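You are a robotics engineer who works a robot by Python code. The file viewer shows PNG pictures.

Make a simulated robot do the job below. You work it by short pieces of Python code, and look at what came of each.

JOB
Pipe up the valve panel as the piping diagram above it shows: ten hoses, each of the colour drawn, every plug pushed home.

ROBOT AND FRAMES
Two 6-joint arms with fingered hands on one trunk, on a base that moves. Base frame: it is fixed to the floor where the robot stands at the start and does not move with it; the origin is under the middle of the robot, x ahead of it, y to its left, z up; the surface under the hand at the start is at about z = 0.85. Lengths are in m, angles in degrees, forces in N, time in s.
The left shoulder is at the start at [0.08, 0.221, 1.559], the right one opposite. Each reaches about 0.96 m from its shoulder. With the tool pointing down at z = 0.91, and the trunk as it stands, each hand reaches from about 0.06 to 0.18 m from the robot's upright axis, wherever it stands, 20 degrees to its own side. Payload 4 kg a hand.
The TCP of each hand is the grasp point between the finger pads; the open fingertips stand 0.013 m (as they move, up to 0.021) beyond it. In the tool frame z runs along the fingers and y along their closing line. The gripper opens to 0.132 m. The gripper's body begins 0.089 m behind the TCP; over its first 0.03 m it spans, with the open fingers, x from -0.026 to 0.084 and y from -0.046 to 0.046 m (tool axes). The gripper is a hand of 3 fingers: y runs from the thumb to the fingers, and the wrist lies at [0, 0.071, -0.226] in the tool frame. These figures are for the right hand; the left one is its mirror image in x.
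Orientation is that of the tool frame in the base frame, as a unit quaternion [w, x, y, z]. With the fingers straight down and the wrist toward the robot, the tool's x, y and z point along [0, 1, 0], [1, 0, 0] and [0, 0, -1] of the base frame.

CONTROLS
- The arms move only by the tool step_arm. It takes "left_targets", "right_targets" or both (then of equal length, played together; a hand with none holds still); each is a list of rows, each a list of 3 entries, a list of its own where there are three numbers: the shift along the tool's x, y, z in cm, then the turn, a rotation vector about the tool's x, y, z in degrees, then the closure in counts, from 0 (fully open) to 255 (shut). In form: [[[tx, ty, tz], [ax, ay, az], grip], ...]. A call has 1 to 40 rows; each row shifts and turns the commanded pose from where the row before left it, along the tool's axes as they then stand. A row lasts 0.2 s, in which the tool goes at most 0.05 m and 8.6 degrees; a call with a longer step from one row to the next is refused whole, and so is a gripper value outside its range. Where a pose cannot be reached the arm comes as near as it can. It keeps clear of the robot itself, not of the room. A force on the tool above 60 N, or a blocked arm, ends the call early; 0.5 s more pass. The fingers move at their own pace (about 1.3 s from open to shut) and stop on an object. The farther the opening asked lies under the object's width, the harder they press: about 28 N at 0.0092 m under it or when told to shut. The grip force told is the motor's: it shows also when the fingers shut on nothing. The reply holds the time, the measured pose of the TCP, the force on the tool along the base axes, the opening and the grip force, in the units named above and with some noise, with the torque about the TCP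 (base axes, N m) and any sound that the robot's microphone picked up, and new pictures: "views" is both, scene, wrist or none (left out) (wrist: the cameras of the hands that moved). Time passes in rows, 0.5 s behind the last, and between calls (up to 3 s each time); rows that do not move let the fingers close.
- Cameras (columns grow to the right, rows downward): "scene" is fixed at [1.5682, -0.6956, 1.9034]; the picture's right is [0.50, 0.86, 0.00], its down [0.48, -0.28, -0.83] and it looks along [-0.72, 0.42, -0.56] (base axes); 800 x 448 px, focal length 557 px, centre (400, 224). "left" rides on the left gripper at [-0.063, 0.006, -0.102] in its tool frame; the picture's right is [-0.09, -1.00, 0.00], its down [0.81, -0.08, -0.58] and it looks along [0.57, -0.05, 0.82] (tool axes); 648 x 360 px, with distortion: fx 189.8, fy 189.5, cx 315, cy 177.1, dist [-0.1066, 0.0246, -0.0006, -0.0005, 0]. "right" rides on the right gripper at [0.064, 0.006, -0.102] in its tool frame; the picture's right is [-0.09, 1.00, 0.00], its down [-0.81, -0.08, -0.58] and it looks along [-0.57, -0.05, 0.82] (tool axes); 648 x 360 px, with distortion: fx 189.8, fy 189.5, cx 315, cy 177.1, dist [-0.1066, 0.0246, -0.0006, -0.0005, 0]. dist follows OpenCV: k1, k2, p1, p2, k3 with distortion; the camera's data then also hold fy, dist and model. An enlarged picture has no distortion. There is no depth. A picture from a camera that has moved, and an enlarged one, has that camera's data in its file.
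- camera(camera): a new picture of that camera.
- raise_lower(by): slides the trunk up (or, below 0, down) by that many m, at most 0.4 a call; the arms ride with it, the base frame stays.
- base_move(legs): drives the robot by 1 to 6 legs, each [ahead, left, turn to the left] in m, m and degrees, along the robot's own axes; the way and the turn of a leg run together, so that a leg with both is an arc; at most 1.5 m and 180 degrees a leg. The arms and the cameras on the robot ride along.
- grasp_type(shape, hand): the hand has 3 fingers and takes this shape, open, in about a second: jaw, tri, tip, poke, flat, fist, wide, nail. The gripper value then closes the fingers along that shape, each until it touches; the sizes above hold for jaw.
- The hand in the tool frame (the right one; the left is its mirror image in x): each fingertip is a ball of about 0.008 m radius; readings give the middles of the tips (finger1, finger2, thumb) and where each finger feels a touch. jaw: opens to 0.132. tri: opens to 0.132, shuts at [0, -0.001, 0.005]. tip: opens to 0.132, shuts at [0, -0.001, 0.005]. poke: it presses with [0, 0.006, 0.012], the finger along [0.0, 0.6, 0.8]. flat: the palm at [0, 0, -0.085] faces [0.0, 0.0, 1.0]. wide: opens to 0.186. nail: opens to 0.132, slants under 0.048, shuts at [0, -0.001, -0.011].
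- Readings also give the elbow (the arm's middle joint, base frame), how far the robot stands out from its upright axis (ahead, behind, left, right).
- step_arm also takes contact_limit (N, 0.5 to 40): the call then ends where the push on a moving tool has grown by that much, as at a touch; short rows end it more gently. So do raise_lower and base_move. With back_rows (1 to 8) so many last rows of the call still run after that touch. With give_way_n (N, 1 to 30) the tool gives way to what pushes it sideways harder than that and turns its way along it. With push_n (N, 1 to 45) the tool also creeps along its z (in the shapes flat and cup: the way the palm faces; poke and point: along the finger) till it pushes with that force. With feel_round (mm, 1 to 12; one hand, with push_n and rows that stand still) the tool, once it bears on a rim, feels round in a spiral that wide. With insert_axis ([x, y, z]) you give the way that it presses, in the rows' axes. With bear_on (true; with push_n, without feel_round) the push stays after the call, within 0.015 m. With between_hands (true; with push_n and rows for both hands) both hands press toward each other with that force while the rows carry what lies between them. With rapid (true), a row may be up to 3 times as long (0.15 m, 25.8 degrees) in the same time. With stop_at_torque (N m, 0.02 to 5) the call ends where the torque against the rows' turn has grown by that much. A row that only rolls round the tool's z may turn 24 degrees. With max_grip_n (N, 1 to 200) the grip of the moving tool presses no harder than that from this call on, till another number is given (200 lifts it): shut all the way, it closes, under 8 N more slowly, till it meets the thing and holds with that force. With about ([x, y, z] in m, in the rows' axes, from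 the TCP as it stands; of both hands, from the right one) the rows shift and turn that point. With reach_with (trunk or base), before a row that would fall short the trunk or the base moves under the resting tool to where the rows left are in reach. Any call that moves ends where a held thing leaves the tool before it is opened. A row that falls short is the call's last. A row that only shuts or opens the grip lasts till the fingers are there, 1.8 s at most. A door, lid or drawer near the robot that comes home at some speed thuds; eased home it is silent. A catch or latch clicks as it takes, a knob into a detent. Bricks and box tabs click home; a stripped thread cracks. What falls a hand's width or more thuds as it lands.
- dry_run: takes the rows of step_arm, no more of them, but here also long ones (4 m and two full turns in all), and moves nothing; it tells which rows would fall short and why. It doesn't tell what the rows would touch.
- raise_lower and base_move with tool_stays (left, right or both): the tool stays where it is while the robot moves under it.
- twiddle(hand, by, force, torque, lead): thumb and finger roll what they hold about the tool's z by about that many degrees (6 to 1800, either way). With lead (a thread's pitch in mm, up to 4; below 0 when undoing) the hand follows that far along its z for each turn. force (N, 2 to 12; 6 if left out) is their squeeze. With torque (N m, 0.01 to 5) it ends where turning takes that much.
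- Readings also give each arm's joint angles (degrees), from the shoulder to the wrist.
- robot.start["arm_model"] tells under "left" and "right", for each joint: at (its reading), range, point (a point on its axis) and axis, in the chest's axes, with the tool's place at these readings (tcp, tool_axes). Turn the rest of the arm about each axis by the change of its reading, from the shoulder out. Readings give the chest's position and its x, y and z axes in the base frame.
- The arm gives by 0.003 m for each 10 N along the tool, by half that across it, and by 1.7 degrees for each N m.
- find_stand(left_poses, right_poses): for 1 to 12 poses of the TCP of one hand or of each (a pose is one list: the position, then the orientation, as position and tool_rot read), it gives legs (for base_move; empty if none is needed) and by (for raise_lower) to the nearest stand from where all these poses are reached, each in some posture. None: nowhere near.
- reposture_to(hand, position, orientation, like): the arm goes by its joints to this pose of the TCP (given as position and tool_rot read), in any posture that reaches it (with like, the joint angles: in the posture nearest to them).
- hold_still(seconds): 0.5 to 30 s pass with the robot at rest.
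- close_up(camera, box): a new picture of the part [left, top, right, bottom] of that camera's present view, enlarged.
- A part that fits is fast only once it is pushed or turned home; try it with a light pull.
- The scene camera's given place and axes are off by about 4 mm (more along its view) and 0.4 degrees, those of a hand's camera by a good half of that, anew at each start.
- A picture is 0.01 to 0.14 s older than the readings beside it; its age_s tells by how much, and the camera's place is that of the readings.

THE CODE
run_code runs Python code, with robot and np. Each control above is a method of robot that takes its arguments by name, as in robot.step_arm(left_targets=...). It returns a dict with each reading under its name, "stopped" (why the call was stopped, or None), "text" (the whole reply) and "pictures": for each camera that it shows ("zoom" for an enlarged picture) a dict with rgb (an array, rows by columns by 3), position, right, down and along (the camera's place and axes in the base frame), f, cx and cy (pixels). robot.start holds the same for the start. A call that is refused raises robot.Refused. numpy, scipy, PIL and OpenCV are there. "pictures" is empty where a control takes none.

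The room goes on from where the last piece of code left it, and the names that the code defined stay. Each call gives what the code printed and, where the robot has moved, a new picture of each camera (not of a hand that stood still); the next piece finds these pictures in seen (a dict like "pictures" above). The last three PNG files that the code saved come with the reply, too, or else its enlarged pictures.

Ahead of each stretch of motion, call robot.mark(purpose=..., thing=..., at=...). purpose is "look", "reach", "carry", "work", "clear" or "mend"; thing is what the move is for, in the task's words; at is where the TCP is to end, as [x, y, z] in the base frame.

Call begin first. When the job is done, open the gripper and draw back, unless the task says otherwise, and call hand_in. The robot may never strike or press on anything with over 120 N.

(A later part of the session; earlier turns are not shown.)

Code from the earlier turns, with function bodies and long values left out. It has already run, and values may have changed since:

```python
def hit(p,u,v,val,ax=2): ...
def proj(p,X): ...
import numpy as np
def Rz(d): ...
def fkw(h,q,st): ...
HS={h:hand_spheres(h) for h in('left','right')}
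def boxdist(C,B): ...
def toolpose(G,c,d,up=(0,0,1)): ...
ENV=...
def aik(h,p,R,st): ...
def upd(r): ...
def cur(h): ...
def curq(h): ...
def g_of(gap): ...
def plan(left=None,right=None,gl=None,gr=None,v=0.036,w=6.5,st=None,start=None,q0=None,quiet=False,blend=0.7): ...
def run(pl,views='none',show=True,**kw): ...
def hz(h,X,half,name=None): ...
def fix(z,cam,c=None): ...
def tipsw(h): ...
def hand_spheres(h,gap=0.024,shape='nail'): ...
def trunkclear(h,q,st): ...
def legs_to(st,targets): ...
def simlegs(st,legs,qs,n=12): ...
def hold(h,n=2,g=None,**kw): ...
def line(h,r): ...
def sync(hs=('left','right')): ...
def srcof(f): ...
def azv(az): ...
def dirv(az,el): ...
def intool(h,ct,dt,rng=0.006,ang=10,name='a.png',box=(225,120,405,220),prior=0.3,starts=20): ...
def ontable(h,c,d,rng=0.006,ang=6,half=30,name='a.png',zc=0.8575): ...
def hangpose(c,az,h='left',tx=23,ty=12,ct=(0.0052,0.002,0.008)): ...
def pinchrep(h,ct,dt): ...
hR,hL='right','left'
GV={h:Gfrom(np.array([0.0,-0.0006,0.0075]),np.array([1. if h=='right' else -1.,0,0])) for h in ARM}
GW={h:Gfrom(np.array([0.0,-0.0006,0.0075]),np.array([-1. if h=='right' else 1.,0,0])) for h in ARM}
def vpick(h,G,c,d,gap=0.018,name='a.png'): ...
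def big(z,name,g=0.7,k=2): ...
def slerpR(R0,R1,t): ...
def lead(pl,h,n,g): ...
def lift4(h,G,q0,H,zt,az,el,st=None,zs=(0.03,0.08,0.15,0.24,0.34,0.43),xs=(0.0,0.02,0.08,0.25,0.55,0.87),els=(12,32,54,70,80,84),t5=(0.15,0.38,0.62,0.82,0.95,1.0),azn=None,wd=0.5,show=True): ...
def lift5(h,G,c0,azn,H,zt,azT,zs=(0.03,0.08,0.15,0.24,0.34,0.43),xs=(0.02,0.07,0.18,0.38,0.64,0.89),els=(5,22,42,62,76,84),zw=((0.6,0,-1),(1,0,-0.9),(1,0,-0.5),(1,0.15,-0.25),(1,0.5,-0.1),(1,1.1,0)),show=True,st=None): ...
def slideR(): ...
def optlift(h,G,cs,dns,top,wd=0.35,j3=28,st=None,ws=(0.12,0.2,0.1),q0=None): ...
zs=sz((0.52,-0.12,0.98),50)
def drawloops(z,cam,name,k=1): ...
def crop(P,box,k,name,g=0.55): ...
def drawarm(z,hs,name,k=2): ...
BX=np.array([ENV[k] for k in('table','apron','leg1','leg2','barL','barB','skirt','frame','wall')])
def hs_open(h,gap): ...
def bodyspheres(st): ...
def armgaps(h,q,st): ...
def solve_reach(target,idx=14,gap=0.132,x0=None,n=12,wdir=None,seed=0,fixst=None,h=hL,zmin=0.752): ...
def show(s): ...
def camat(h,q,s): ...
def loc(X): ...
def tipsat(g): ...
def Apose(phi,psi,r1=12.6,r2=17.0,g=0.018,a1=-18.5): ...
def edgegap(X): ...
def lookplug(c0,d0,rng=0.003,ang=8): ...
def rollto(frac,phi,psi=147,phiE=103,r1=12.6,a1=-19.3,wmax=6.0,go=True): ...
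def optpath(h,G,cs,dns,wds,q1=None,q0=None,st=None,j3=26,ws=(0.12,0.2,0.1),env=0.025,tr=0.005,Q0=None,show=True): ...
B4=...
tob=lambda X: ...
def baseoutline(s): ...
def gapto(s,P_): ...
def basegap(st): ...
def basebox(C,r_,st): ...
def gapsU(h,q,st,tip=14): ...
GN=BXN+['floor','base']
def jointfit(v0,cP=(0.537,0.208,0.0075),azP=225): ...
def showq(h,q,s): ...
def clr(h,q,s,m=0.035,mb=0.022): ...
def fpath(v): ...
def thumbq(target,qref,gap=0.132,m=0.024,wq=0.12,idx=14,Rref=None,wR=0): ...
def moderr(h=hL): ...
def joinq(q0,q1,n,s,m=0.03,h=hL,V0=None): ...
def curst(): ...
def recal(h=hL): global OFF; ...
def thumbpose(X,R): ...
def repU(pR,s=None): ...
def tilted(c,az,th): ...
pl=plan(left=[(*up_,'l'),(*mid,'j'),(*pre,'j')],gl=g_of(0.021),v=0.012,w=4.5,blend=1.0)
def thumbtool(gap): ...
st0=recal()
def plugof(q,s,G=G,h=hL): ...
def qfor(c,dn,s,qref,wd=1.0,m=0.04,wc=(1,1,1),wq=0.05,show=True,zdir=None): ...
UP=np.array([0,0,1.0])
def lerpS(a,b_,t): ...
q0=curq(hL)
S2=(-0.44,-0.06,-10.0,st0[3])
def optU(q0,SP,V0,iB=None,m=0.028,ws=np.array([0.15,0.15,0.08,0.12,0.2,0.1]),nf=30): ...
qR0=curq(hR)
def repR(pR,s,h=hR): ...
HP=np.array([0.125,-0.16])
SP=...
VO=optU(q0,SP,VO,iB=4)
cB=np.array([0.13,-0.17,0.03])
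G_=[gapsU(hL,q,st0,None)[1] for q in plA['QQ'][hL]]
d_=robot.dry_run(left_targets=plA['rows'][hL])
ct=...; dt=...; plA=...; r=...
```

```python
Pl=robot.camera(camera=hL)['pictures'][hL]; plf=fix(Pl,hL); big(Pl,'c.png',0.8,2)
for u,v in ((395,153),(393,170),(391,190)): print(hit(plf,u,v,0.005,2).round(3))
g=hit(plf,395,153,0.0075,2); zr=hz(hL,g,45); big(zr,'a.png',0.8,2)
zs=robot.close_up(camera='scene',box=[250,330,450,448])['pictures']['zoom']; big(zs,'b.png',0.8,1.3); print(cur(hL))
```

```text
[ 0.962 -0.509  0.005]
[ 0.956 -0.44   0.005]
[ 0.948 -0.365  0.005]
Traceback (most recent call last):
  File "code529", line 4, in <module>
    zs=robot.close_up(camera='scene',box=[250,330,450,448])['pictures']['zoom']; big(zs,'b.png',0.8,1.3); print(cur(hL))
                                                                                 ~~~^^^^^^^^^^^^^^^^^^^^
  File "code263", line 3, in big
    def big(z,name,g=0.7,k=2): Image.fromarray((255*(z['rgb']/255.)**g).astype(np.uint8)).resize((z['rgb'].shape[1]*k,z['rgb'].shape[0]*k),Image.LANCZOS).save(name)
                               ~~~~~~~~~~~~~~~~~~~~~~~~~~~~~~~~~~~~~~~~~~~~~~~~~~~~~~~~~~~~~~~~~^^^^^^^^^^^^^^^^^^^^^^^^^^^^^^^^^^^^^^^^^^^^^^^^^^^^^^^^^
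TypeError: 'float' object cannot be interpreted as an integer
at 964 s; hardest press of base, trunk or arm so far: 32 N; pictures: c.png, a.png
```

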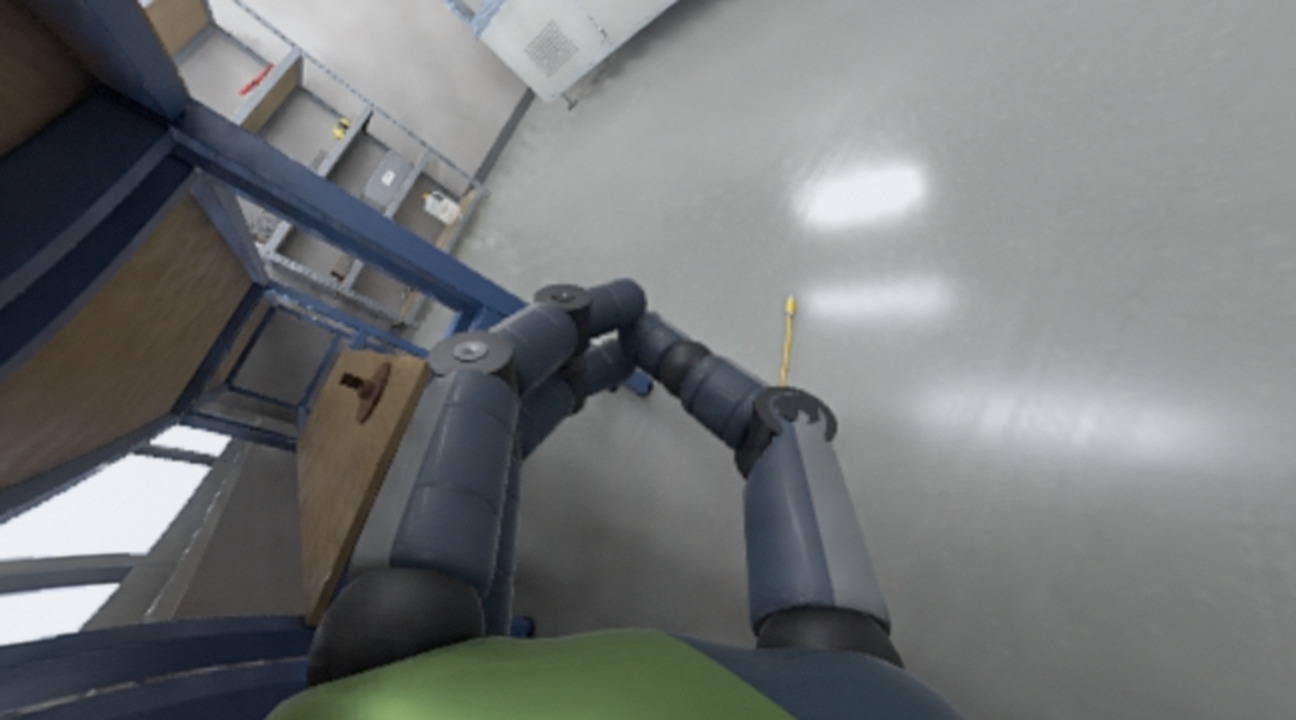

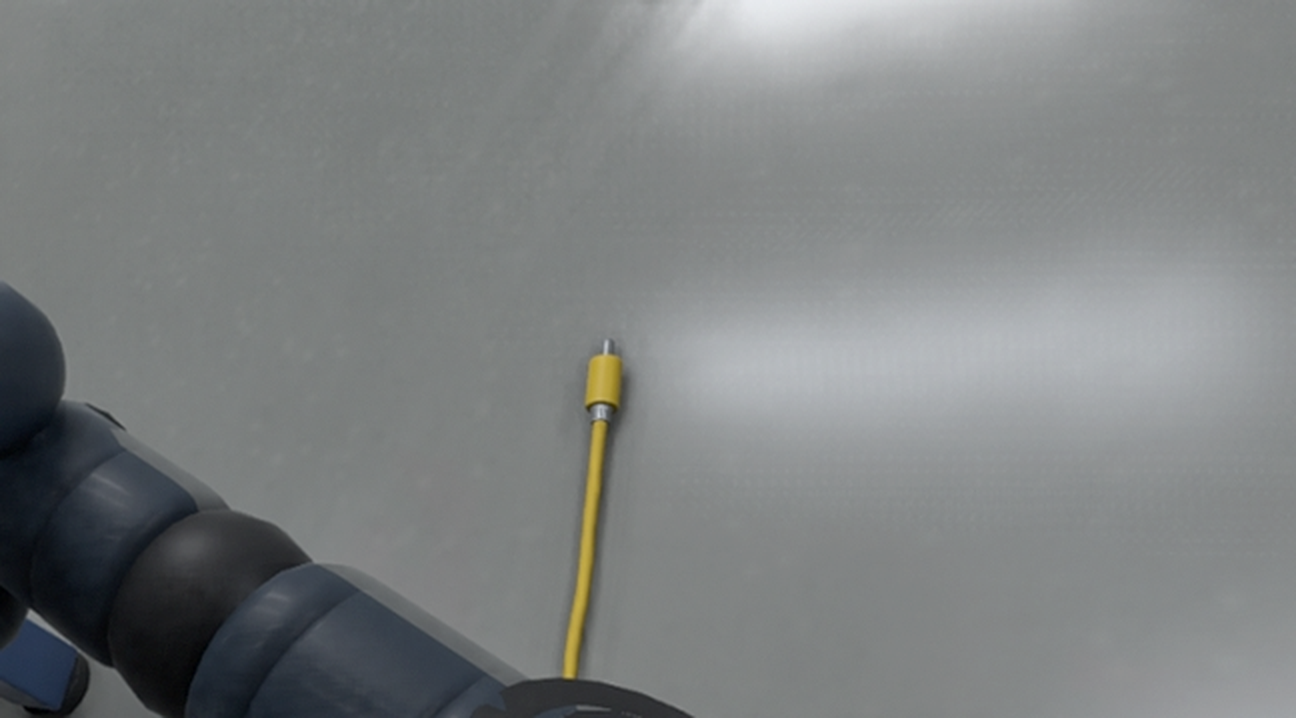

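```python
import re
zq=fix(zr,hL); a1=hit(zq,604/2,380/2,0.0075,2); a2=hit(zq,592/2,500/2,0.005,2); a3=hit(zq,570/2,670/2,0.003,2); print(a1,a2,a3); cy=a1.copy(); azy=np.degrees(np.arctan2(*(a1-a2)[[1,0]]))%360; print(azy)
HS[hL]=hand_spheres(hL,0.021,'jaw'); HS[hR]=hand_spheres(hR,0.036,'jaw'); zt_=st0[3]
for hd in (10,25,40,60,80,100):
    for lat_ in (0.12,0.0,-0.1):
        for Gn,G_ in (('GV',GV[hL]),('GW',GW[hL])):
            gp=toolpose(G_,cy,azv(azy)); w=gp[0]+gp[1]@np.array([0,0.071,-0.226])
            sh=w[:2]-(Rz(hd)@np.array([np.sqrt(0.44**2-lat_**2),-lat_,0]))[:2]; bs=sh-(Rz(hd)@np.array([0.08,0.221,0]))[:2]; s=(bs[0],bs[1],hd,zt_)
            C,r_=bodyspheres(s); gb=(boxdist(C,BX)-r_[:,None]).min(); a=aik(hL,gp[0],gp[1],s)
            if gb>0.04 and a: print(hd,lat_,Gn,np.round(bs,2),'body',round(gb,2),a[0].round().astype(int).tolist(),[(n_,int(x*1e3)) for n_,x in zip(GN,gapsU(hL,a[0],s,None)[1]) if x<0.05 and n_!='floor'])
```

```text
[ 0.9579 -0.507   0.0075] [ 0.9519 -0.4433  0.005 ] [ 0.9456 -0.3587  0.003 ]
275.38314068816567
10 0.0 GV [ 0.56 -0.81] body 0.12 [0, 15, 55, -3, -109, -5] [('base', 4)]
10 0.0 GW [ 0.41 -0.82] body 0.13 [0, 15, 54, 6, -30, 171] [('base', 5)]
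10 -0.1 GV [ 0.58 -0.9 ] body 0.21 [13, 15, 55, -12, -108, -17] [('base', 4)]
10 -0.1 GW [ 0.44 -0.92] body 0.23 [13, 15, 54, 21, -33, 148] [('base', 5)]
25 0.12 GV [ 0.62 -0.8 ] body 0.11 [-16, 15, 55, -3, -109, -4] [('base', -1)]
25 0.12 GW [ 0.47 -0.82] body 0.12 [-16, 15, 54, 5, -30, 173] [('base', 0)]
25 0.0 GV [ 0.65 -0.92] body 0.23 [0, 15, 55, -13, -107, -19] [('base', 4)]
25 0.0 GW [ 0.51 -0.93] body 0.24 [0, 15, 54, 23, -33, 145] [('base', 5)]
25 -0.1 GV [ 0.7  -1.01] body 0.31 [13, 15, 55, -21, -104, -31] [('base', 4)]
25 -0.1 GW [ 0.56 -1.02] body 0.33 [13, 15, 54, 33, -39, 127] [('base', 5)]
40 0.12 GV [ 0.71 -0.9 ] body 0.22 [-16, 15, 55, -13, -108, -19] [('base', -1)]
40 0.12 GW [ 0.57 -0.91] body 0.23 [-16, 15, 54, 22, -33, 146] [('base', 0)]
40 0.0 GV [ 0.77 -1.  ] body 0.32 [0, 15, 55, -22, -103, -33] [('base', 4)]
40 0.0 GW [ 0.63 -1.02] body 0.34 [0, 15, 54, 35, -40, 124] [('base', 5)]
40 -0.1 GV [ 0.85 -1.07] body 0.39 [13, 15, 55, -29, -98, -44] [('base', 4)]
40 -0.1 GW [ 0.7  -1.09] body 0.41 [13, 15, 54, 40, -48, 110] [('base', 5)]
60 0.12 GV [ 0.87 -0.99] body 0.35 [-16, 15, 55, -24, -102, -37] [('base', -1)]
60 0.12 GW [ 0.72 -1.  ] body 0.36 [-16, 15, 54, 37, -42, 120] [('base', -1)]
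60 0.0 GV [ 0.96 -1.06] body 0.42 [0, 15, 55, -32, -95, -50] [('base', 5)]
60 0.0 GW [ 0.82 -1.07] body 0.43 [0, 15, 55, 42, -52, 104] [('base', 5)]
60 -0.1 GV [ 1.05 -1.1 ] body 0.46 [13, 15, 55, -37, -88, -60] [('base', 5)]
60 -0.1 GW [ 0.91 -1.11] body 0.47 [13, 15, 55, 43, -60, 93] [('base', 5)]
80 0.12 GV [ 1.04 -1.01] body 0.44 [-16, 15, 55, -33, -92, -53] [('base', -1)]
80 0.12 GW [ 0.9  -1.03] body 0.45 [-16, 15, 55, 43, -54, 100] [('base', -1)]
80 0.0 GV [ 1.16 -1.05] body 0.47 [0, 15, 55, -39, -84, -65] [('base', 5)]
80 0.0 GW [ 1.01 -1.06] body 0.49 [0, 15, 55, 43, -65, 88] [('base', 5)]
80 -0.1 GV [ 1.26 -1.06] body 0.48 [13, 15, 55, -41, -76, -75] [('base', 5)]
80 -0.1 GW [ 1.11 -1.07] body 0.49 [13, 15, 55, 42, -73, 78] [('base', 5)]
100 0.12 GV [ 1.22 -0.98] body 0.4 [-16, 15, 55, -40, -81, -68] [('base', -1)]
100 0.12 GW [ 1.07 -0.99] body 0.41 [-16, 15, 55, 43, -67, 85] [('base', -1)]
100 0.0 GV [ 1.34 -0.97] body 0.4 [0, 15, 55, -43, -71, -80] [('base', 5)]
100 0.0 GW [ 1.19 -0.99] body 0.41 [0, 15, 55, 41, -77, 73] [('base', 5)]
100 -0.1 GV [ 1.43 -0.95] body 0.37 [13, 15, 55, -43, -63, -90] [('base', 5)]
100 -0.1 GW [ 1.29 -0.96] body 0.38 [13, 15, 55, 38, -85, 64] [('base', 4)]
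at 964 s; hardest press of base, trunk or arm so far: 32 N; pictures: none, as the robot has not moved
```

```python
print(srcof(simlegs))
st0=recal(); q0=curq(hL); SB=(-0.37,-0.075,-15.0,st0[3]); SF=(0.605,-0.845,28.0,st0[3])
gp=toolpose(GV[hL],cy,azv(azy)); print('pick',repU(gp,SF)); 
for dz in (0.12,0.18): print(dz,repU((gp[0]+[0,0,dz],gp[1]),SF))
qF=aik(hL,gp[0]+[0,0,0.16],gp[1],SF)[0]; print(qF.round(),fkw(hL,qF,SB)[0],[(n_,int(x*1e3)) for n_,x in zip(GN,gapsU(hL,qF,SB,None)[1]) if x<0.06])
print('back',[int(gapsU(hL,q0,lerpS(st0,SB,t),None)[1].min()*1e3) for t in np.linspace(0,1,9)])
VF=joinq(q0,qF,4,SB,m=0.035,V0=np.array([[0,28,100,46,-100,0],[-8,15,120,40,-100,0],[-12,3,120,25,-105,-3],[-12,3,100,5,-108,-5]],float))
```

```text
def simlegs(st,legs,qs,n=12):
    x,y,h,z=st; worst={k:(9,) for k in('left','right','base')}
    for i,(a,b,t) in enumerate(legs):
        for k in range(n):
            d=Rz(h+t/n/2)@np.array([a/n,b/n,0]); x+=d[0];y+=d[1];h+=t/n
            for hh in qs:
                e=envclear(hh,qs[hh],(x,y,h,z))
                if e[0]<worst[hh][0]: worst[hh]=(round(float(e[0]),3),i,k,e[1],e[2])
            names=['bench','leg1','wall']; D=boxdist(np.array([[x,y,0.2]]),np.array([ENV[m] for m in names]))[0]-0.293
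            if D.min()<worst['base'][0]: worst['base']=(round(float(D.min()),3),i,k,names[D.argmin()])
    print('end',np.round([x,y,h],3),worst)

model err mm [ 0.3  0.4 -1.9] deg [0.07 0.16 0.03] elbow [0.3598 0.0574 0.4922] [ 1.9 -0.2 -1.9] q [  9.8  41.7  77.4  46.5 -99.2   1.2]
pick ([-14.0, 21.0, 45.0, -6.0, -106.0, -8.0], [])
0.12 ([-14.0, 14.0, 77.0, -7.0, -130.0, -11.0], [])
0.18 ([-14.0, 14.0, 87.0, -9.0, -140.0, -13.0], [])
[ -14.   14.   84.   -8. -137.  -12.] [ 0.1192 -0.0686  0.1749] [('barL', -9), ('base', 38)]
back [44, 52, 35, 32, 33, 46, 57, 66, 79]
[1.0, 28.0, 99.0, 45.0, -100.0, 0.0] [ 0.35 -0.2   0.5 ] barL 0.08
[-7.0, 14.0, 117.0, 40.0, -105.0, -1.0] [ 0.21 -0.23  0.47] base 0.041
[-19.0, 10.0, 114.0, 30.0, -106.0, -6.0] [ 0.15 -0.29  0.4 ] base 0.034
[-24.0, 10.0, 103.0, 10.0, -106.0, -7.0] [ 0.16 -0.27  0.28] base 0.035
at 964 s; hardest press of base, trunk or arm so far: 32 N; pictures: none, as the robot has not moved
```

```python
SB=(-0.39,-0.08,-16.0,st0[3]); qF=np.array([-18,8,108,5,-118,-8.])
VF=joinq(q0,qF,3,SB,m=0.04,V0=np.array([[0,28,100,44,-100,0],[-8,14,118,36,-104,-1],[-16,8,116,22,-108,-5]],float))
print(fkw(hL,qF,SB)[0],[(n_,int(x*1e3)) for n_,x in zip(GN,gapsU(hL,qF,SB,None)[1]) if x<0.08])
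WAY=[(-0.33,-0.46,-28),(-0.08,-0.80,-20),(0.28,-0.90,4),SF[:3]]; legs=legs_to(SB,WAY); print(legs); simlegs(SB,legs,{hL:qF,hR:curq(hR)})
def bodysim(s,legs,n=10):
    x,y,h,z=s; o=[]
    for a_,b_,t in legs:
        m=9
        for k in range(n):
            d=Rz(h+t/n/2)@np.array([a_/n,b_/n,0]); x+=d[0];y+=d[1];h+=t/n; C,r_=bodyspheres((x,y,h,z)); m=min(m,(boxdist(C,BX)-r_[:,None]).min())
        o.append(round(m,3))
    return o
print(bodysim(SB,legs)); l0=legs_to(st0,[SB[:3]]); print(l0); simlegs(st0,l0,{hL:q0,hR:curq(hR)}); print([round(gapto(lerpS(st0,SB,t),B4),3) for t in (0,0.2,0.5,1)],fkw(hL,qF,SF)[0],fkw(hR,curq(hR),SF)[0])
```

```text
[1.0, 28.0, 100.0, 44.0, -100.0, 0.0] [ 0.33 -0.21  0.51] barL 0.076
[-6.0, 13.0, 119.0, 36.0, -106.0, -1.0] [ 0.21 -0.22  0.46] base 0.04
[-18.0, 13.0, 116.0, 25.0, -107.0, -7.0] [ 0.15 -0.3   0.42] base 0.04
[ 0.14   -0.1942  0.2773] [('barL', 57), ('base', 30)]
[[0.1983, -0.3305, -12.0], [0.367, -0.2091, 8.0], [0.3731, -0.0493, 24.0], [0.33, -0.037, 24.0]]
end [ 0.605 -0.845 28.   ] {'left': (0.032, 0, 3, 2, 'leg1'), 'right': (0.321, 0, 0, 36, 'bench'), 'base': (0.131, 0, 5, 'bench')}
[np.float64(0.228), np.float64(0.156), np.float64(0.184), np.float64(0.152)]
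[[-0.3014, -0.1146, 4.85]]
end [ -0.39   -0.08  -16.004] {'left': (0.032, 0, 3, 37, 'barL'), 'right': (0.163, 0, 0, 29, 'leg1'), 'base': (0.097, 0, 0, 'leg1')}
[0.05, 0.075, 0.107, 0.195] [ 1.0655 -0.559   0.2773] [ 1.232  -1.0157  0.3374]
at 964 s; hardest press of base, trunk or arm so far: 32 N; pictures: none, as the robot has not moved
```

```python
robot.mark(purpose='mend',thing='yellow hose on the floor: draw the arm out of the table frame to go round to its plug',at=fkw(hL,qF,SB)[0].tolist())
r=upd(robot.base_move(legs=l0)); print(r['stopped']); line(hL,r); sync(); st=recal(); print(np.round(st,3))
HS[hL]=hand_spheres(hL,0.021,'jaw')
pl=plan(left=[(*fkw(hL,q,st)[:2],'j') for q in list(VF)+[qF]],gl=g_of(0.021),v=0.044,w=8,blend=1.5,quiet=True); G_=[gapsU(hL,q,st,None)[1] for q in pl['QQ'][hL]]; print([(GN[g.argmin()],int(g.min()*1e3)) for g in G_]); assert min(g.min() for g in G_)>0.02
r=run(pl,show=False); line(hL,r); print(r['stopped']); sync(); st=recal(); print(np.round(st,3),curq(hL).round())
```

```text
stopped in leg 1: the held thing left the tool; the commanded pose is now the measured one
left t 965.5 F [0.3, -0.6, -0.4] M [-0.01, -0.02, 0.01] gap 0.0 grip 6.5 tips [[-0.0123, 0.0045, 0.005], [0.0119, 0.0046, 0.0039], [-0.0009, -0.0037, 0.0027]] touch None stopped in leg 1: the held thing left the tool; the commanded pose is  []
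model err mm [0.  0.3 0.4] deg [0.06 0.15 0.1 ] elbow [0.3598 0.0574 0.4922] [ 2.  -0.7 -0. ] q [  9.8  41.7  77.3  46.5 -99.2   1.1]
[ -0.068  -0.066 -20.849   0.747]
[('table', 44), ('table', 44), ('barL', 18), ('barL', -10), ('barL', -37), ('barL', -52), ('barL', -62), ('barL', -45), ('barL', -42), ('barL', -45), ('barL', -48), ('barL', -45), ('barL', -44), ('barL', -50), ('barL', -52)]
Traceback (most recent call last):
  File "code534", line 4, in <module>
    pl=plan(left=[(*fkw(hL,q,st)[:2],'j') for q in list(VF)+[qF]],gl=g_of(0.021),v=0.044,w=8,blend=1.5,quiet=True); G_=[gapsU(hL,q,st,None)[1] for q in pl['QQ'][hL]]; print([(GN[g.argmin()],int(g.min()*1e3)) for g in G_]); assert min(g.min() for g in G_)>0.02
                                                                                                                                                                                                                                      ^^^^^^^^^^^^^^^^^^^^^^^^^^^^^
AssertionError
at 966 s; hardest press of base, trunk or arm so far: 32 N; pictures: scene
```

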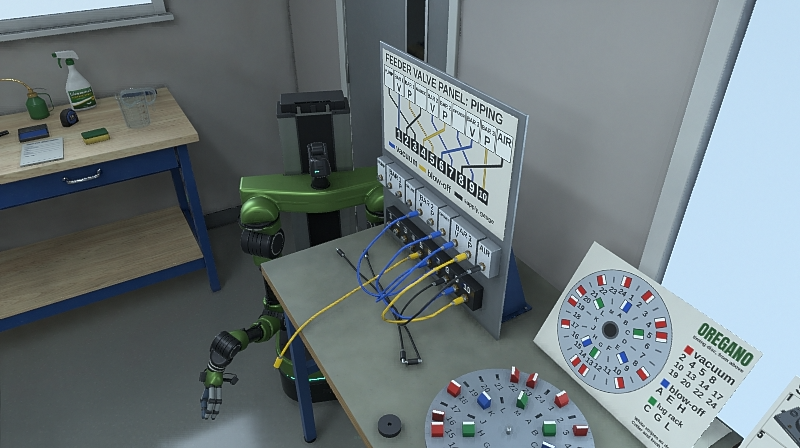

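```python
l0=legs_to(st,[SB[:3]])
r=upd(robot.base_move(legs=l0)); print(r['stopped']); line(hL,r); sync(); st=recal(); print(np.round(st,3)); assert not r['stopped']
pl=plan(left=[(*fkw(hL,q,st)[:2],'j') for q in list(VF)+[qF]],gl=g_of(0.021),v=0.044,w=8,blend=1.5,quiet=True); G_=[gapsU(hL,q,st,None)[1] for q in pl['QQ'][hL]]; print([(GN[g.argmin()],int(g.min()*1e3)) for g in G_]); assert min(g.min() for g in G_)>0.02
r=run(pl,show=False); line(hL,r); print(r['stopped']); sync(); st=recal(); print(np.round(st,3),curq(hL).round())
WAY=[(-0.36,-0.46,-30),(-0.08,-0.80,-20),(0.28,-0.90,4),SF[:3]]; legs=legs_to(st,WAY); print(legs); simlegs(st,legs,{hL:curq(hL),hR:curq(hR)}); print(bodysim(st,legs))
```

```text
None
left t 967.9 F [1.0, 0.8, -0.6] M [0.02, 0.0, 0.03] gap 0.0 grip 7.5 tips [[-0.0123, 0.0045, 0.005], [0.0119, 0.0046, 0.0039], [-0.0009, -0.0037, 0.0027]] touch None  []
model err mm [-0.8  0.9  0.6] deg [0.02 0.1  0.15] elbow [0.0233 0.0776 0.4969] [-0.8  0.8  4.2] q [  9.8  41.7  77.3  46.5 -99.2   1.1]
[ -0.392  -0.079 -16.398   0.748]
[('barL', 90), ('barL', 94), ('barL', 98), ('barL', 77), ('barL', 59), ('barL', 47), ('barL', 40), ('leg1', 37), ('leg1', 36), ('barL', 38), ('base', 37), ('base', 35), ('base', 33), ('base', 32), ('base', 31)]
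left t 971.2 F [-0.4, -0.5, -0.7] M [-0.01, 0.03, 0.02] gap 0.021 grip 0.0 tips [[-0.0119, 0.0182, 0.0048], [0.0118, 0.0174, 0.0045], [0.0001, -0.0202, 0.0036]] touch None  []
None
model err mm [ 1.3 -0.3 -0.2] deg [ 0.01  0.1  -0.02] elbow [-0.1729  0.0573  0.3827] [ 3.3  0.1 -0.6] q [ -17.8    8.6  109.2    8.8 -115.2   -8.2]
[ -0.392  -0.08  -16.398   0.748] [ -18.    9.  109.    9. -115.   -8.]
[[0.1792, -0.3379, -13.6], [0.398, -0.1901, 10.0], [0.3731, -0.0493, 24.0], [0.33, -0.037, 24.0]]
end [ 0.605 -0.845 28.002] {'left': (0.041, 0, 2, 2, 'leg1'), 'right': (0.29, 0, 11, 36, 'bench'), 'base': (0.116, 0, 6, 'bench')}
[np.float64(0.229), np.float64(0.165), np.float64(0.184), np.float64(0.152)]
at 971 s; hardest press of base, trunk or arm so far: 32 N; pictures: scene, right, left
```

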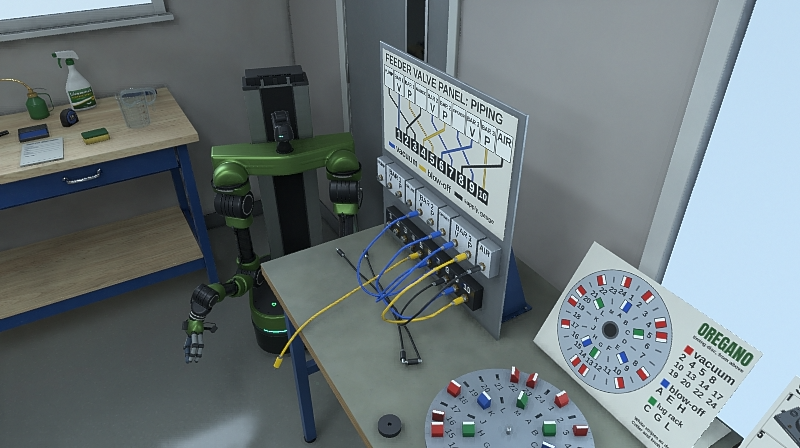

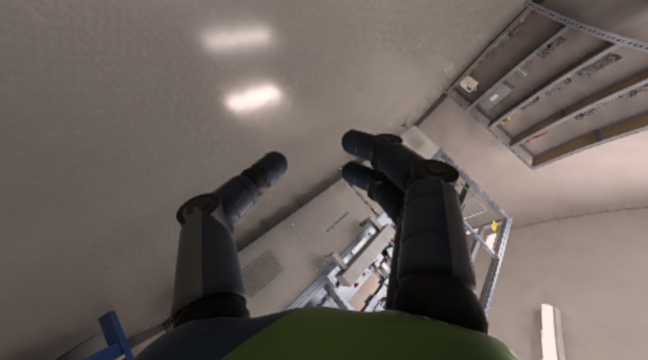

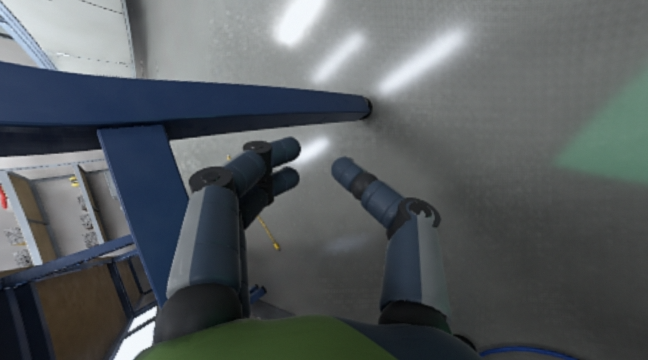

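```python
print([hit(plf,u,v,0,2).round(2).tolist() for u,v in((285,53),(310,36),(338,3),(244,95))])
pr=fix(seen['right'],hR); print([hit(pr,u,v,0,2).round(2).tolist() for u,v in((400,128),(340,168),(240,250),(165,328),(118,312))])
pl_=fix(seen['left'],hL); print('far plug',hit(pl_,277,247,0.0075,2).round(3),'near',hit(pl_,228,156,0.0075,2).round(3),'cab',[hit(pl_,u,v,0,2).round(2).tolist() for u,v in((138,72),(130,20))])
```

```text
[[2.75, -2.2, 0.0], [2.22, -2.15, 0.0], [1.94, -2.52, 0.0], [3.66, -1.81, 0.0]]
[[2.63, -2.21, 0.0], [1.17, -2.16, 0.0], [-0.08, -2.72, 0.0], [-1.69, -4.77, 0.0], [-0.84, -2.05, 0.0]]
far plug [ 0.839 -0.034  0.008] near [ 0.952 -0.521  0.008] cab [[2.9, -2.7, 0.0], [2.21, -2.81, 0.0]]
at 971 s; hardest press of base, trunk or arm so far: 32 N; pictures: none, as the robot has not moved
```

```python
robot.mark(purpose='mend',thing='yellow hose on the floor: go round to its plug',at=fkw(hL,curq(hL),SF)[0].tolist())
r=upd(robot.base_move(legs=legs)); print(r['stopped']); line(hL,r); sync(); st=recal(); print(np.round(st,3)); print(cur(hL)[0])
Pl=robot.camera(camera=hL)['pictures'][hL]; plf=fix(Pl,hL); print(proj(plf,cy)); big(Pl,'c.png',0.8,2)
```

```text
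None
left t 980.0 F [-0.6, 1.4, -0.6] M [0.0, 0.0, 0.02] gap 0.021 grip 0.1 tips [[-0.0119, 0.0182, 0.0048], [0.0118, 0.0174, 0.0045], [0.0001, -0.0202, 0.0036]] touch None  []
model err mm [ 0.3  2.6 -0.1] deg [-0.14  0.02 -0.09] elbow [ 0.6739 -0.6136  0.3813] [-1.  -0.5 -2.5] q [ -17.8    8.6  109.2    8.7 -115.2   -8.1]
[ 0.612 -0.859 27.167  0.749]
[ 1.0954 -0.5901  0.2999]
[485.9822 207.2903]
at 980 s; hardest press of base, trunk or arm so far: 32 N; pictures: scene, right, left, c.png
```

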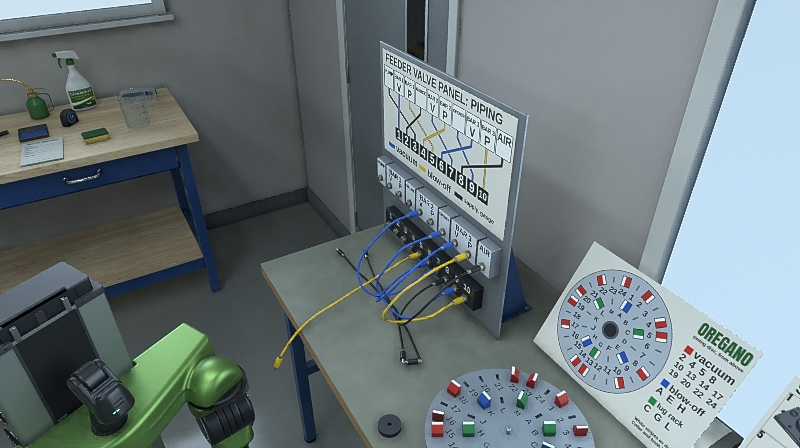

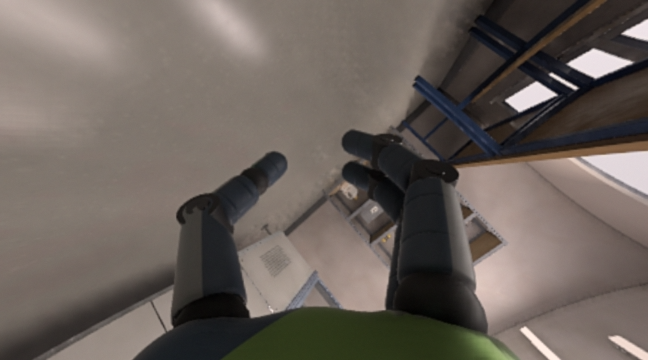

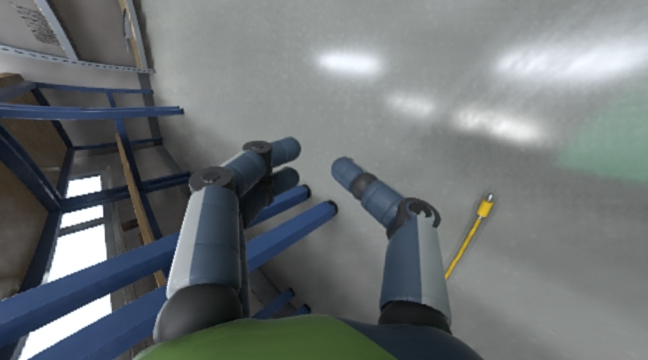

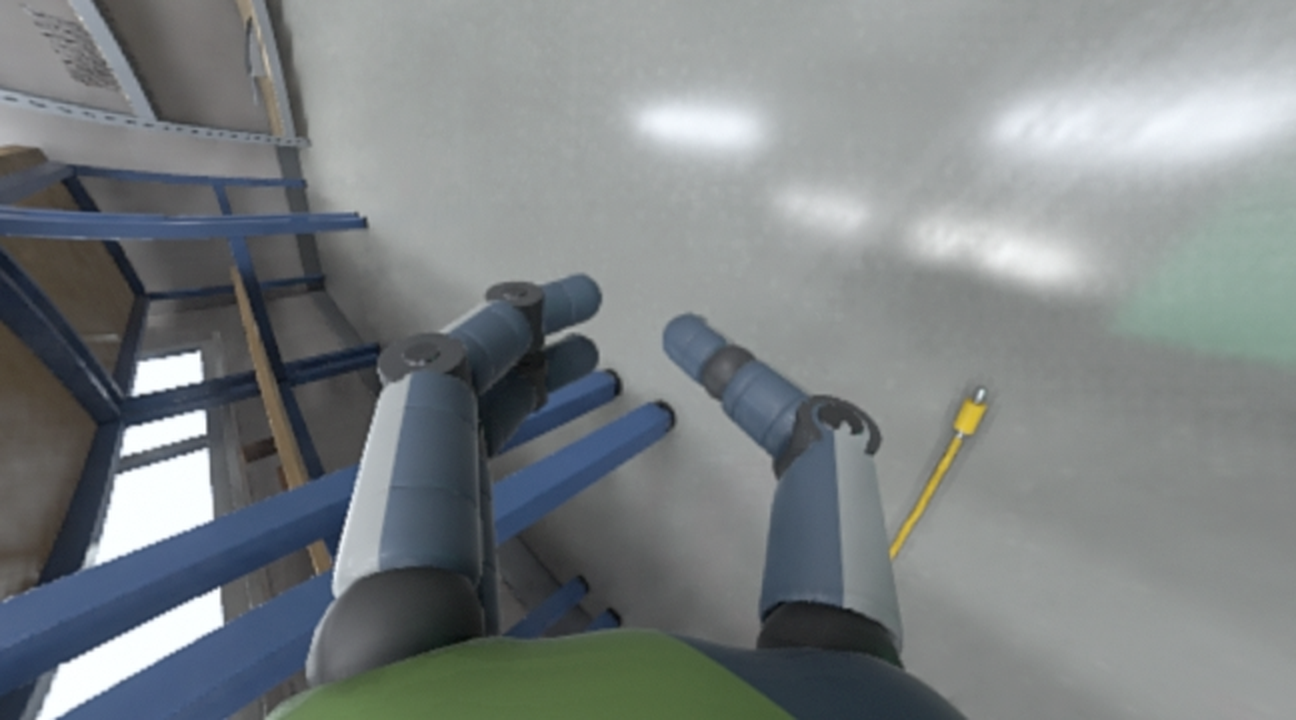

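```python
print('legs',hit(plf,333,207,0,2).round(3),hit(plf,307,191,0,2).round(3))
cy,dy=ontable(hL,hit(plf,486,206,0.0075,2),azv(azy),rng=0.006,ang=8,half=20,zc=0.0075,name='a.png'); azy=np.degrees(np.arctan2(dy[1],dy[0]))%360; print(azy)
f3=hit(plf,333,207,0,2); ENV['leg3']=[f3[0]-0.025,f3[0]+0.025,f3[1]-0.025,f3[1]+0.025,0,0.8]; BX0=BX.copy(); GN0=list(GN)
BX[3]=ENV['leg3']   # the back left leg is far off here; its slot holds the right front leg for now
gp=toolpose(GV[hL],cy,azv(azy)); print(repU(gp)); qP=aik(hL,gp[0],gp[1],st)[0]
HP=np.array([1.085,-0.625]); HS[hL]=hand_spheres(hL,0.011,'jaw'); c0=cy
SP=[(st,c0+[0,0,0.03],(1,1,1),dirv(azy,12),0.3),(st,c0+[0.008,0.004,0.1],(0.5,0.5,1),dirv(azy,35),0.25),(st,c0+[0.035,-0.02,0.2],(0.3,0.3,1),dirv(azy+10,55),0.2),(st,c0+[0.075,-0.06,0.31],(0.3,0.3,1),dirv(azy+20,70),0.15),(st,(*(HP+[-0.012,0.012]),0.42),(0.5,0.5,1),dirv(azy+25,80),0.15),(st,(*HP,0.495),(1,1,1),UP,0.15)]
qA=np.array([-5,15,105,80,-100,40.]); VL=optU(qP,SP,[qP+(qA-qP)*t for t in (0.08,0.25,0.45,0.65,0.85,1)])
cB=np.array([*HP,0.04])
for az in (10,18,30):
    g_=hangpose(cB,az,hR,tx=26); pre=(g_[0]+0.044*g_[1][:,0]-0.022*g_[1][:,2],g_[1]); print(az,repR(g_,st),repR(pre,st))
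```

```text
legs [ 1.25 -0.33 -0.  ] [ 1.355 -0.328  0.   ]
plug [ 0.9586 -0.5049  0.0075] [ 0.1163 -0.9932  0.    ] 0.7 | free z [ 0.9582 -0.5042  0.0054] 0.7
276.6796683586912
([-11.0, 20.0, 47.0, -6.0, -106.0, -9.0], [])
[ 0.96  -0.504  0.035] d [-0.17 -0.92  0.35] z [ 0.1 -0.4 -0.9] [-2, 18, 55, -2, -107, -42] base 0.028
[ 0.991 -0.493  0.104] d [-0.39 -0.86  0.34] z [ 0.3 -0.5 -0.8] [2, 13, 73, 1, -109, -56] base 0.026
[ 0.997 -0.524  0.207] d [ 0.28 -0.87  0.4 ] z [ 0.7 -0.1 -0.7] [1, -7, 110, 24, -106, -4] base 0.022
[ 1.05  -0.563  0.317] d [ 0.21 -0.54  0.82] z [ 0.8 -0.3 -0.4] [5, -2, 111, 58, -107, 10] base 0.023
[ 1.078 -0.613  0.42 ] d [ 0.04 -0.29  0.96] z [ 0.8 -0.5 -0.2] [2, 3, 111, 78, -106, 18] base 0.026
[ 1.085 -0.625  0.495] d [-0.11 -0.23  0.97] z [ 0.8 -0.5 -0. ] [1, 6, 114, 86, -105, 19] base 0.03
cost 570
10 ([-36.0, 13.0, 60.0, -36.0, -85.0, -24.0], [('base', -12)], np.float64(0.112)) ([-41.0, 8.0, 68.0, -35.0, -90.0, -21.0], [('base', -19)], np.float64(0.079))
18 ([-35.0, 11.0, 64.0, -38.0, -81.0, -31.0], [('base', -15)], np.float64(0.103)) ([-39.0, 5.0, 72.0, -37.0, -85.0, -29.0], [('base', -22)], np.float64(0.07))
30 ([-33.0, 8.0, 67.0, -39.0, -73.0, -43.0], [('base', -18)], np.float64(0.093)) ([-36.0, 1.0, 76.0, -38.0, -76.0, -41.0], [('base', -27)], np.float64(0.062))
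at 980 s; hardest press of base, trunk or arm so far: 32 N; pictures: a.png
```

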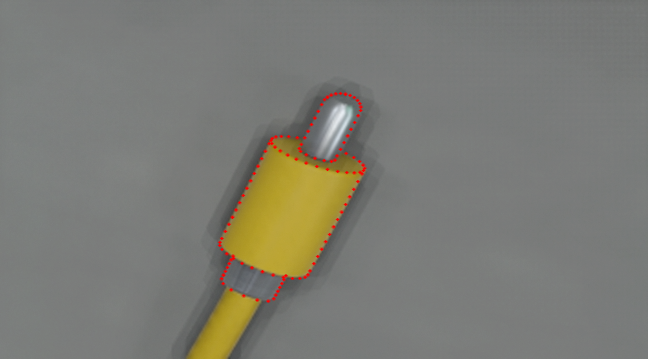

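```python
_src=srcof(optU).replace('g[9]+=0.05','g[9]+=0.05; g[10]+=0.025'); exec(_src)
HP=np.array([1.125,-0.615])
SP=[(st,c0+[0,0,0.03],(1,1,1),dirv(azy,10),0.5),(st,c0+[0.012,0.002,0.1],(0.5,0.5,1),dirv(azy,32),0.35),(st,c0+[0.05,-0.02,0.2],(0.3,0.3,1),dirv(azy+10,52),0.25),(st,c0+[0.105,-0.06,0.31],(0.3,0.3,1),dirv(azy+20,68),0.15),(st,(*(HP+[-0.012,0.01]),0.42),(0.5,0.5,1),dirv(azy+25,80),0.15),(st,(*HP,0.495),(1,1,1),UP,0.15)]
qA=np.array([1,8,108,82,-103,19.]); VL=optU(qP,SP,[qP+(qA-qP)*t for t in (0.08,0.25,0.45,0.65,0.85,1)])
cB=np.array([*HP,0.04])
for az in (10,18):
    g_=hangpose(cB,az,hR,tx=26); pre=(g_[0]+0.044*g_[1][:,0]-0.022*g_[1][:,2],g_[1]); print(az,repR(g_,st),repR(pre,st))
g_=hangpose(cB,14,hR,tx=26); waitR=(g_[0]+0.06*g_[1][:,0]-0.03*g_[1][:,2]+[0.02,-0.09,0.04],g_[1],'j'); print(repR(waitR,st),waitR[0])
HS[hL]=hand_spheres(hL,0.021,'jaw'); pre=(gp[0]+[0,0,0.024],gp[1],'j')
pl=plan(left=[(gp[0]+[0.03,-0.02,0.10],slerpR(cur(hL)[1],gp[1],0.75),'j'),pre],right=[waitR],gl=g_of(0.021),gr=g_of(0.034),v=0.04,w=7.5,blend=1.5)
print([int(np.delete(gapsU(h,q,st,None)[1],9).min()*1e3) for h in (hL,hR) for q in pl['QQ'][h]]); print(robot.dry_run(left_targets=pl['rows'][hL],right_targets=pl['rows'][hR])['text'][:400])
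```

```text
[ 0.961 -0.504  0.035] d [ 0.03 -0.97  0.24] z [ 0.2 -0.2 -1. ] [-3, 12, 63, 1, -107, -26] base 0.002
[ 0.975 -0.502  0.11 ] d [ 0.16 -0.96  0.22] z [ 0.5 -0.1 -0.9] [0, 0, 92, 9, -107, -17] base 0.0
[ 1.011 -0.526  0.207] d [ 0.26 -0.74  0.61] z [ 0.8 -0.2 -0.6] [7, -4, 103, 38, -106, -6] base 0.013
[ 1.065 -0.565  0.317] d [ 0.15 -0.55  0.82] z [ 0.9 -0.3 -0.4] [4, -1, 108, 58, -104, 5] base 0.023
[ 1.113 -0.605  0.42 ] d [-0.   -0.39  0.92] z [ 0.9 -0.4 -0.2] [-1, 5, 110, 71, -101, 13] base 0.029
[ 1.125 -0.615  0.495] d [-0.1  -0.31  0.95] z [ 0.9 -0.5 -0.1] [-1, 9, 112, 79, -99, 18] base 0.034
cost 183
10 ([-32.0, 19.0, 52.0, -37.0, -81.0, -25.0], [('base', 7)], np.float64(0.146)) ([-37.0, 12.0, 62.0, -36.0, -86.0, -23.0], [('base', -13)], np.float64(0.105))
18 ([-31.0, 17.0, 56.0, -38.0, -77.0, -33.0], [('base', -1)], np.float64(0.135)) ([-35.0, 9.0, 66.0, -37.0, -81.0, -32.0], [('base', -17)], np.float64(0.094))
([-28.0, -4.0, 89.0, -37.0, -87.0, -39.0], [('base', -14)], np.float64(0.053)) [ 1.084  -0.7304  0.0896]
left 14 rows {'margin': (-3.5, 7, 'J4'), 'env': (0.179, 13, 42, 'table'), 'trunk': 0.114, 'jump': 8} end [ -11.   18.   55.   -7. -112.  -10.]
right 14 rows {'margin': (18.9, 0, 'J2'), 'env': (0.368, 13, 2, 'leg3'), 'trunk': 0.048, 'jump': 5} end [-28.  -4.  89. -37. -87. -39.]
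arm-arm (0.124, 13)
[33, 33, 34, 34, 34, 35, 32, 27, 22, 19, 17, 20, 24, 25, 22, 22, 22, 21, 21, 21, 21, 16, 10, 4, -1, -8, -12, -14]
left hand would fall short: row 3, 6, 8 (row 3: joint 5 at its end (1 is at the shoulder); short by 0.007 m and 2.0 degrees; another posture of the arm reaches the last pose; with reach_with the robot looks for a place from which the rows are in reach)
left fingertips at the last pose, as now bent (base frame): [[0.979, -0.515, 0.033], [0.976, -0.491, 0.033], [0.94, -0.507, 0.034]]
right fingertip
at 980 s; hardest press of base, trunk or arm so far: 32 N; pictures: scene
```

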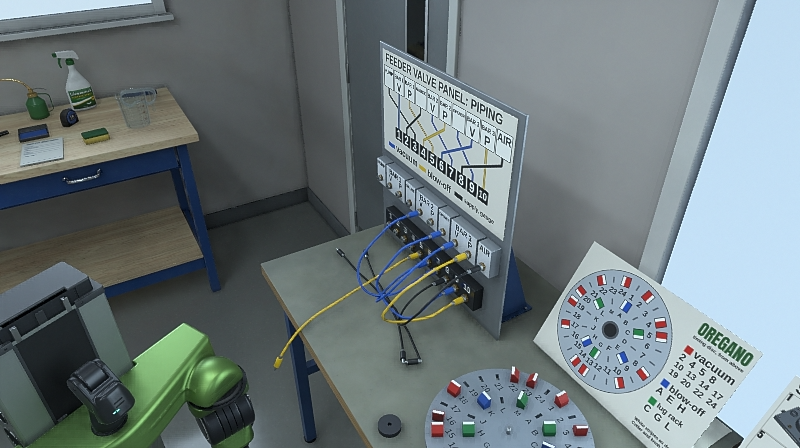

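```python
waitR=(g_[0]+0.06*g_[1][:,0]-0.03*g_[1][:,2]+[0.07,-0.11,0.05],g_[1],'j'); print(repR(waitR,st),waitR[0])
pre=(gp[0]+[0,0,0.022],gp[1],'j'); qpre=aik(hL,pre[0],pre[1],st)[0]; qm=(curq(hL)+qpre)/2+[0,0,0,0,3,0]
pl=plan(left=[(*fkw(hL,qm,st)[:2],'j'),pre],right=[waitR],gl=g_of(0.021),gr=g_of(0.034),v=0.04,w=7.5,blend=1.5)
print([int(np.delete(gapsU(h,q,st,None)[1],9).min()*1e3) for h in (hL,hR) for q in pl['QQ'][h]]); print([round(p_[2]*1e3) for p_,_ in pl['poses'][hL]]); t_=robot.dry_run(left_targets=pl['rows'][hL],right_targets=pl['rows'][hR])['text']; print(t_[:300])
if t_.startswith('every row'):
    robot.mark(purpose='mend',thing='yellow hose on the floor: take its plug',at=gp[0].tolist())
    r=run(pl,show=False); line(hL,r); sync(); st=recal()
    cy,dy=ontable(hL,cy,dy,rng=0.005,ang=6,half=30,zc=0.0065,name='a.png'); azy=np.degrees(np.arctan2(dy[1],dy[0]))%360; print(azy)
```

```text
([-20.0, -2.0, 88.0, -37.0, -83.0, -47.0], [('base', -10)], np.float64(0.062)) [ 1.134  -0.7504  0.0996]
left 13 rows {'margin': (-0.0, 0, 'J4'), 'env': (0.179, 12, 42, 'table'), 'trunk': 0.114, 'jump': 6} end [ -11.   18.   54.   -7. -112.  -10.]
right 13 rows {'margin': (19.0, 0, 'J2'), 'env': (0.37, 12, 2, 'leg3'), 'trunk': 0.049, 'jump': 4} end [-20.  -2.  88. -37. -83. -47.]
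arm-arm (0.152, 12)
[34, 34, 36, 37, 39, 37, 34, 32, 30, 28, 27, 26, 25, 22, 22, 21, 21, 21, 21, 20, 14, 7, 1, -4, -9, -10]
[293, 272, 245, 218, 191, 165, 140, 116, 94, 74, 54, 41, 37]
every row is in reach
left fingertips at the last pose, as now bent (base frame): [[0.979, -0.515, 0.031], [0.976, -0.491, 0.031], [0.94, -0.508, 0.032]]
right fingertips at the last pose, as now bent (base frame): [[1.117, -0.728, 0.095], [1.138, -0.723, 0.105], [1.144, -0.775, 0.091]]
left t 983.5 F [0.1, 0.1, 0.6] M [0.01, 0.01, 0.01] gap 0.021 grip 0.0 tips [[-0.0119, 0.0182, 0.0048], [0.0118, 0.0174, 0.0045], [0.0001, -0.0202, 0.0036]] touch None  []
model err mm [-1.2 -0.4  0.6] deg [-0.11  0.15 -0.01] elbow [ 0.7288 -0.5876  0.402 ] [ 1.3 -3.4 -1.1] q [ -11.3   17.7   54.7   -6.7 -111.7   -9.5]
plug [ 0.9578 -0.5033  0.0065] [ 0.1142 -0.9935  0.    ] 0.76 | free z [ 0.9577 -0.5032  0.0063] 0.76
276.5569308243628
at 984 s; hardest press of base, trunk or arm so far: 32 N; pictures: scene, right, left, a.png
```

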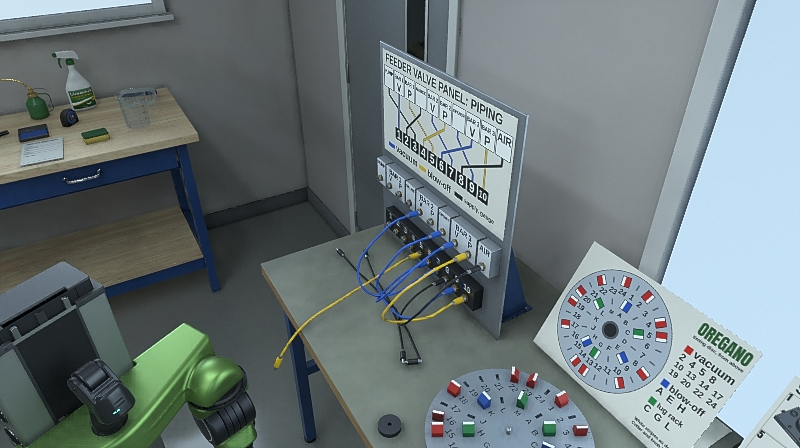

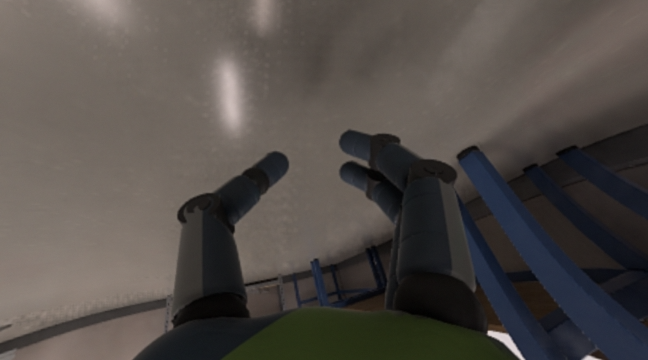

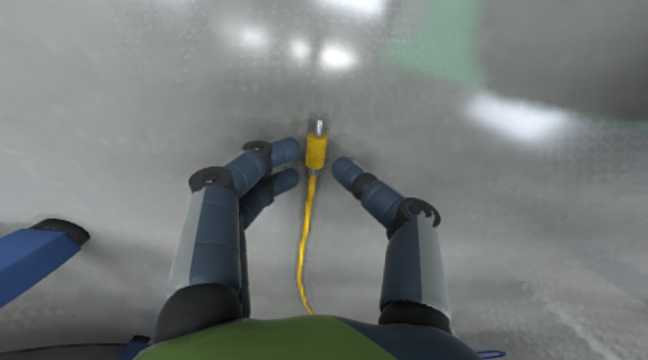

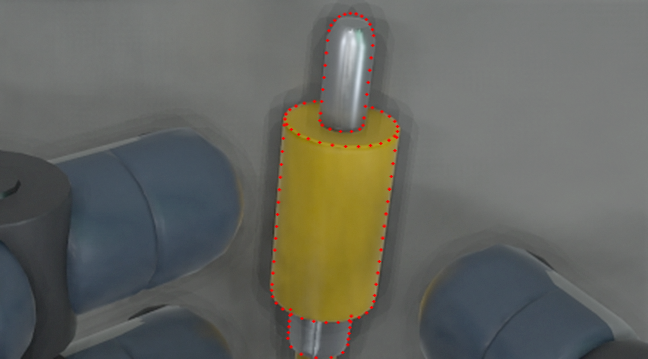

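```python
ct,dt,_=vpick(hL,GV[hL],cy,dy,gap=0.017,name=None)
r=hold(hL,5,push_n=9); line(hL,r); sync((hL,)); print(tipsw(hL)[:,2])
ct,dt,_=intool(hL,ct,dt,rng=0.003,ang=5,box=(250,120,390,198)); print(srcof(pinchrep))
```

```text
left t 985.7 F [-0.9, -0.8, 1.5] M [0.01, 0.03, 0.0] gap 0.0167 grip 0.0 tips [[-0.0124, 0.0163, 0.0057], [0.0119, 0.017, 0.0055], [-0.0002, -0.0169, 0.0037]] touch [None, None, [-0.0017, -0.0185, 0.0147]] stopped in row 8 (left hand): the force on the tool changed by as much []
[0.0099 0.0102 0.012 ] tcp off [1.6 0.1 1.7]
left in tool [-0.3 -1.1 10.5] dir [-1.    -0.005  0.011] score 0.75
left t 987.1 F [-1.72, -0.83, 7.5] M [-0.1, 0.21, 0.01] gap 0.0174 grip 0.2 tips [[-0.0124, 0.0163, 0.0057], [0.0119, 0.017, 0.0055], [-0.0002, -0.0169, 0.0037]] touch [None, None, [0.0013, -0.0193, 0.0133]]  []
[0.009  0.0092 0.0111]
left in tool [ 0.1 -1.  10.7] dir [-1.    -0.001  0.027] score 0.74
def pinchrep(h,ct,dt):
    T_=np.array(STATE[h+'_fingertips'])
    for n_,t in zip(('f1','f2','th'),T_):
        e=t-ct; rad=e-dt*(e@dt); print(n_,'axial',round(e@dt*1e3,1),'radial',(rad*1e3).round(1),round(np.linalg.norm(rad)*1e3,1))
at 987 s; hardest press of base, trunk or arm so far: 32 N; pictures: scene, left, a.png
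```

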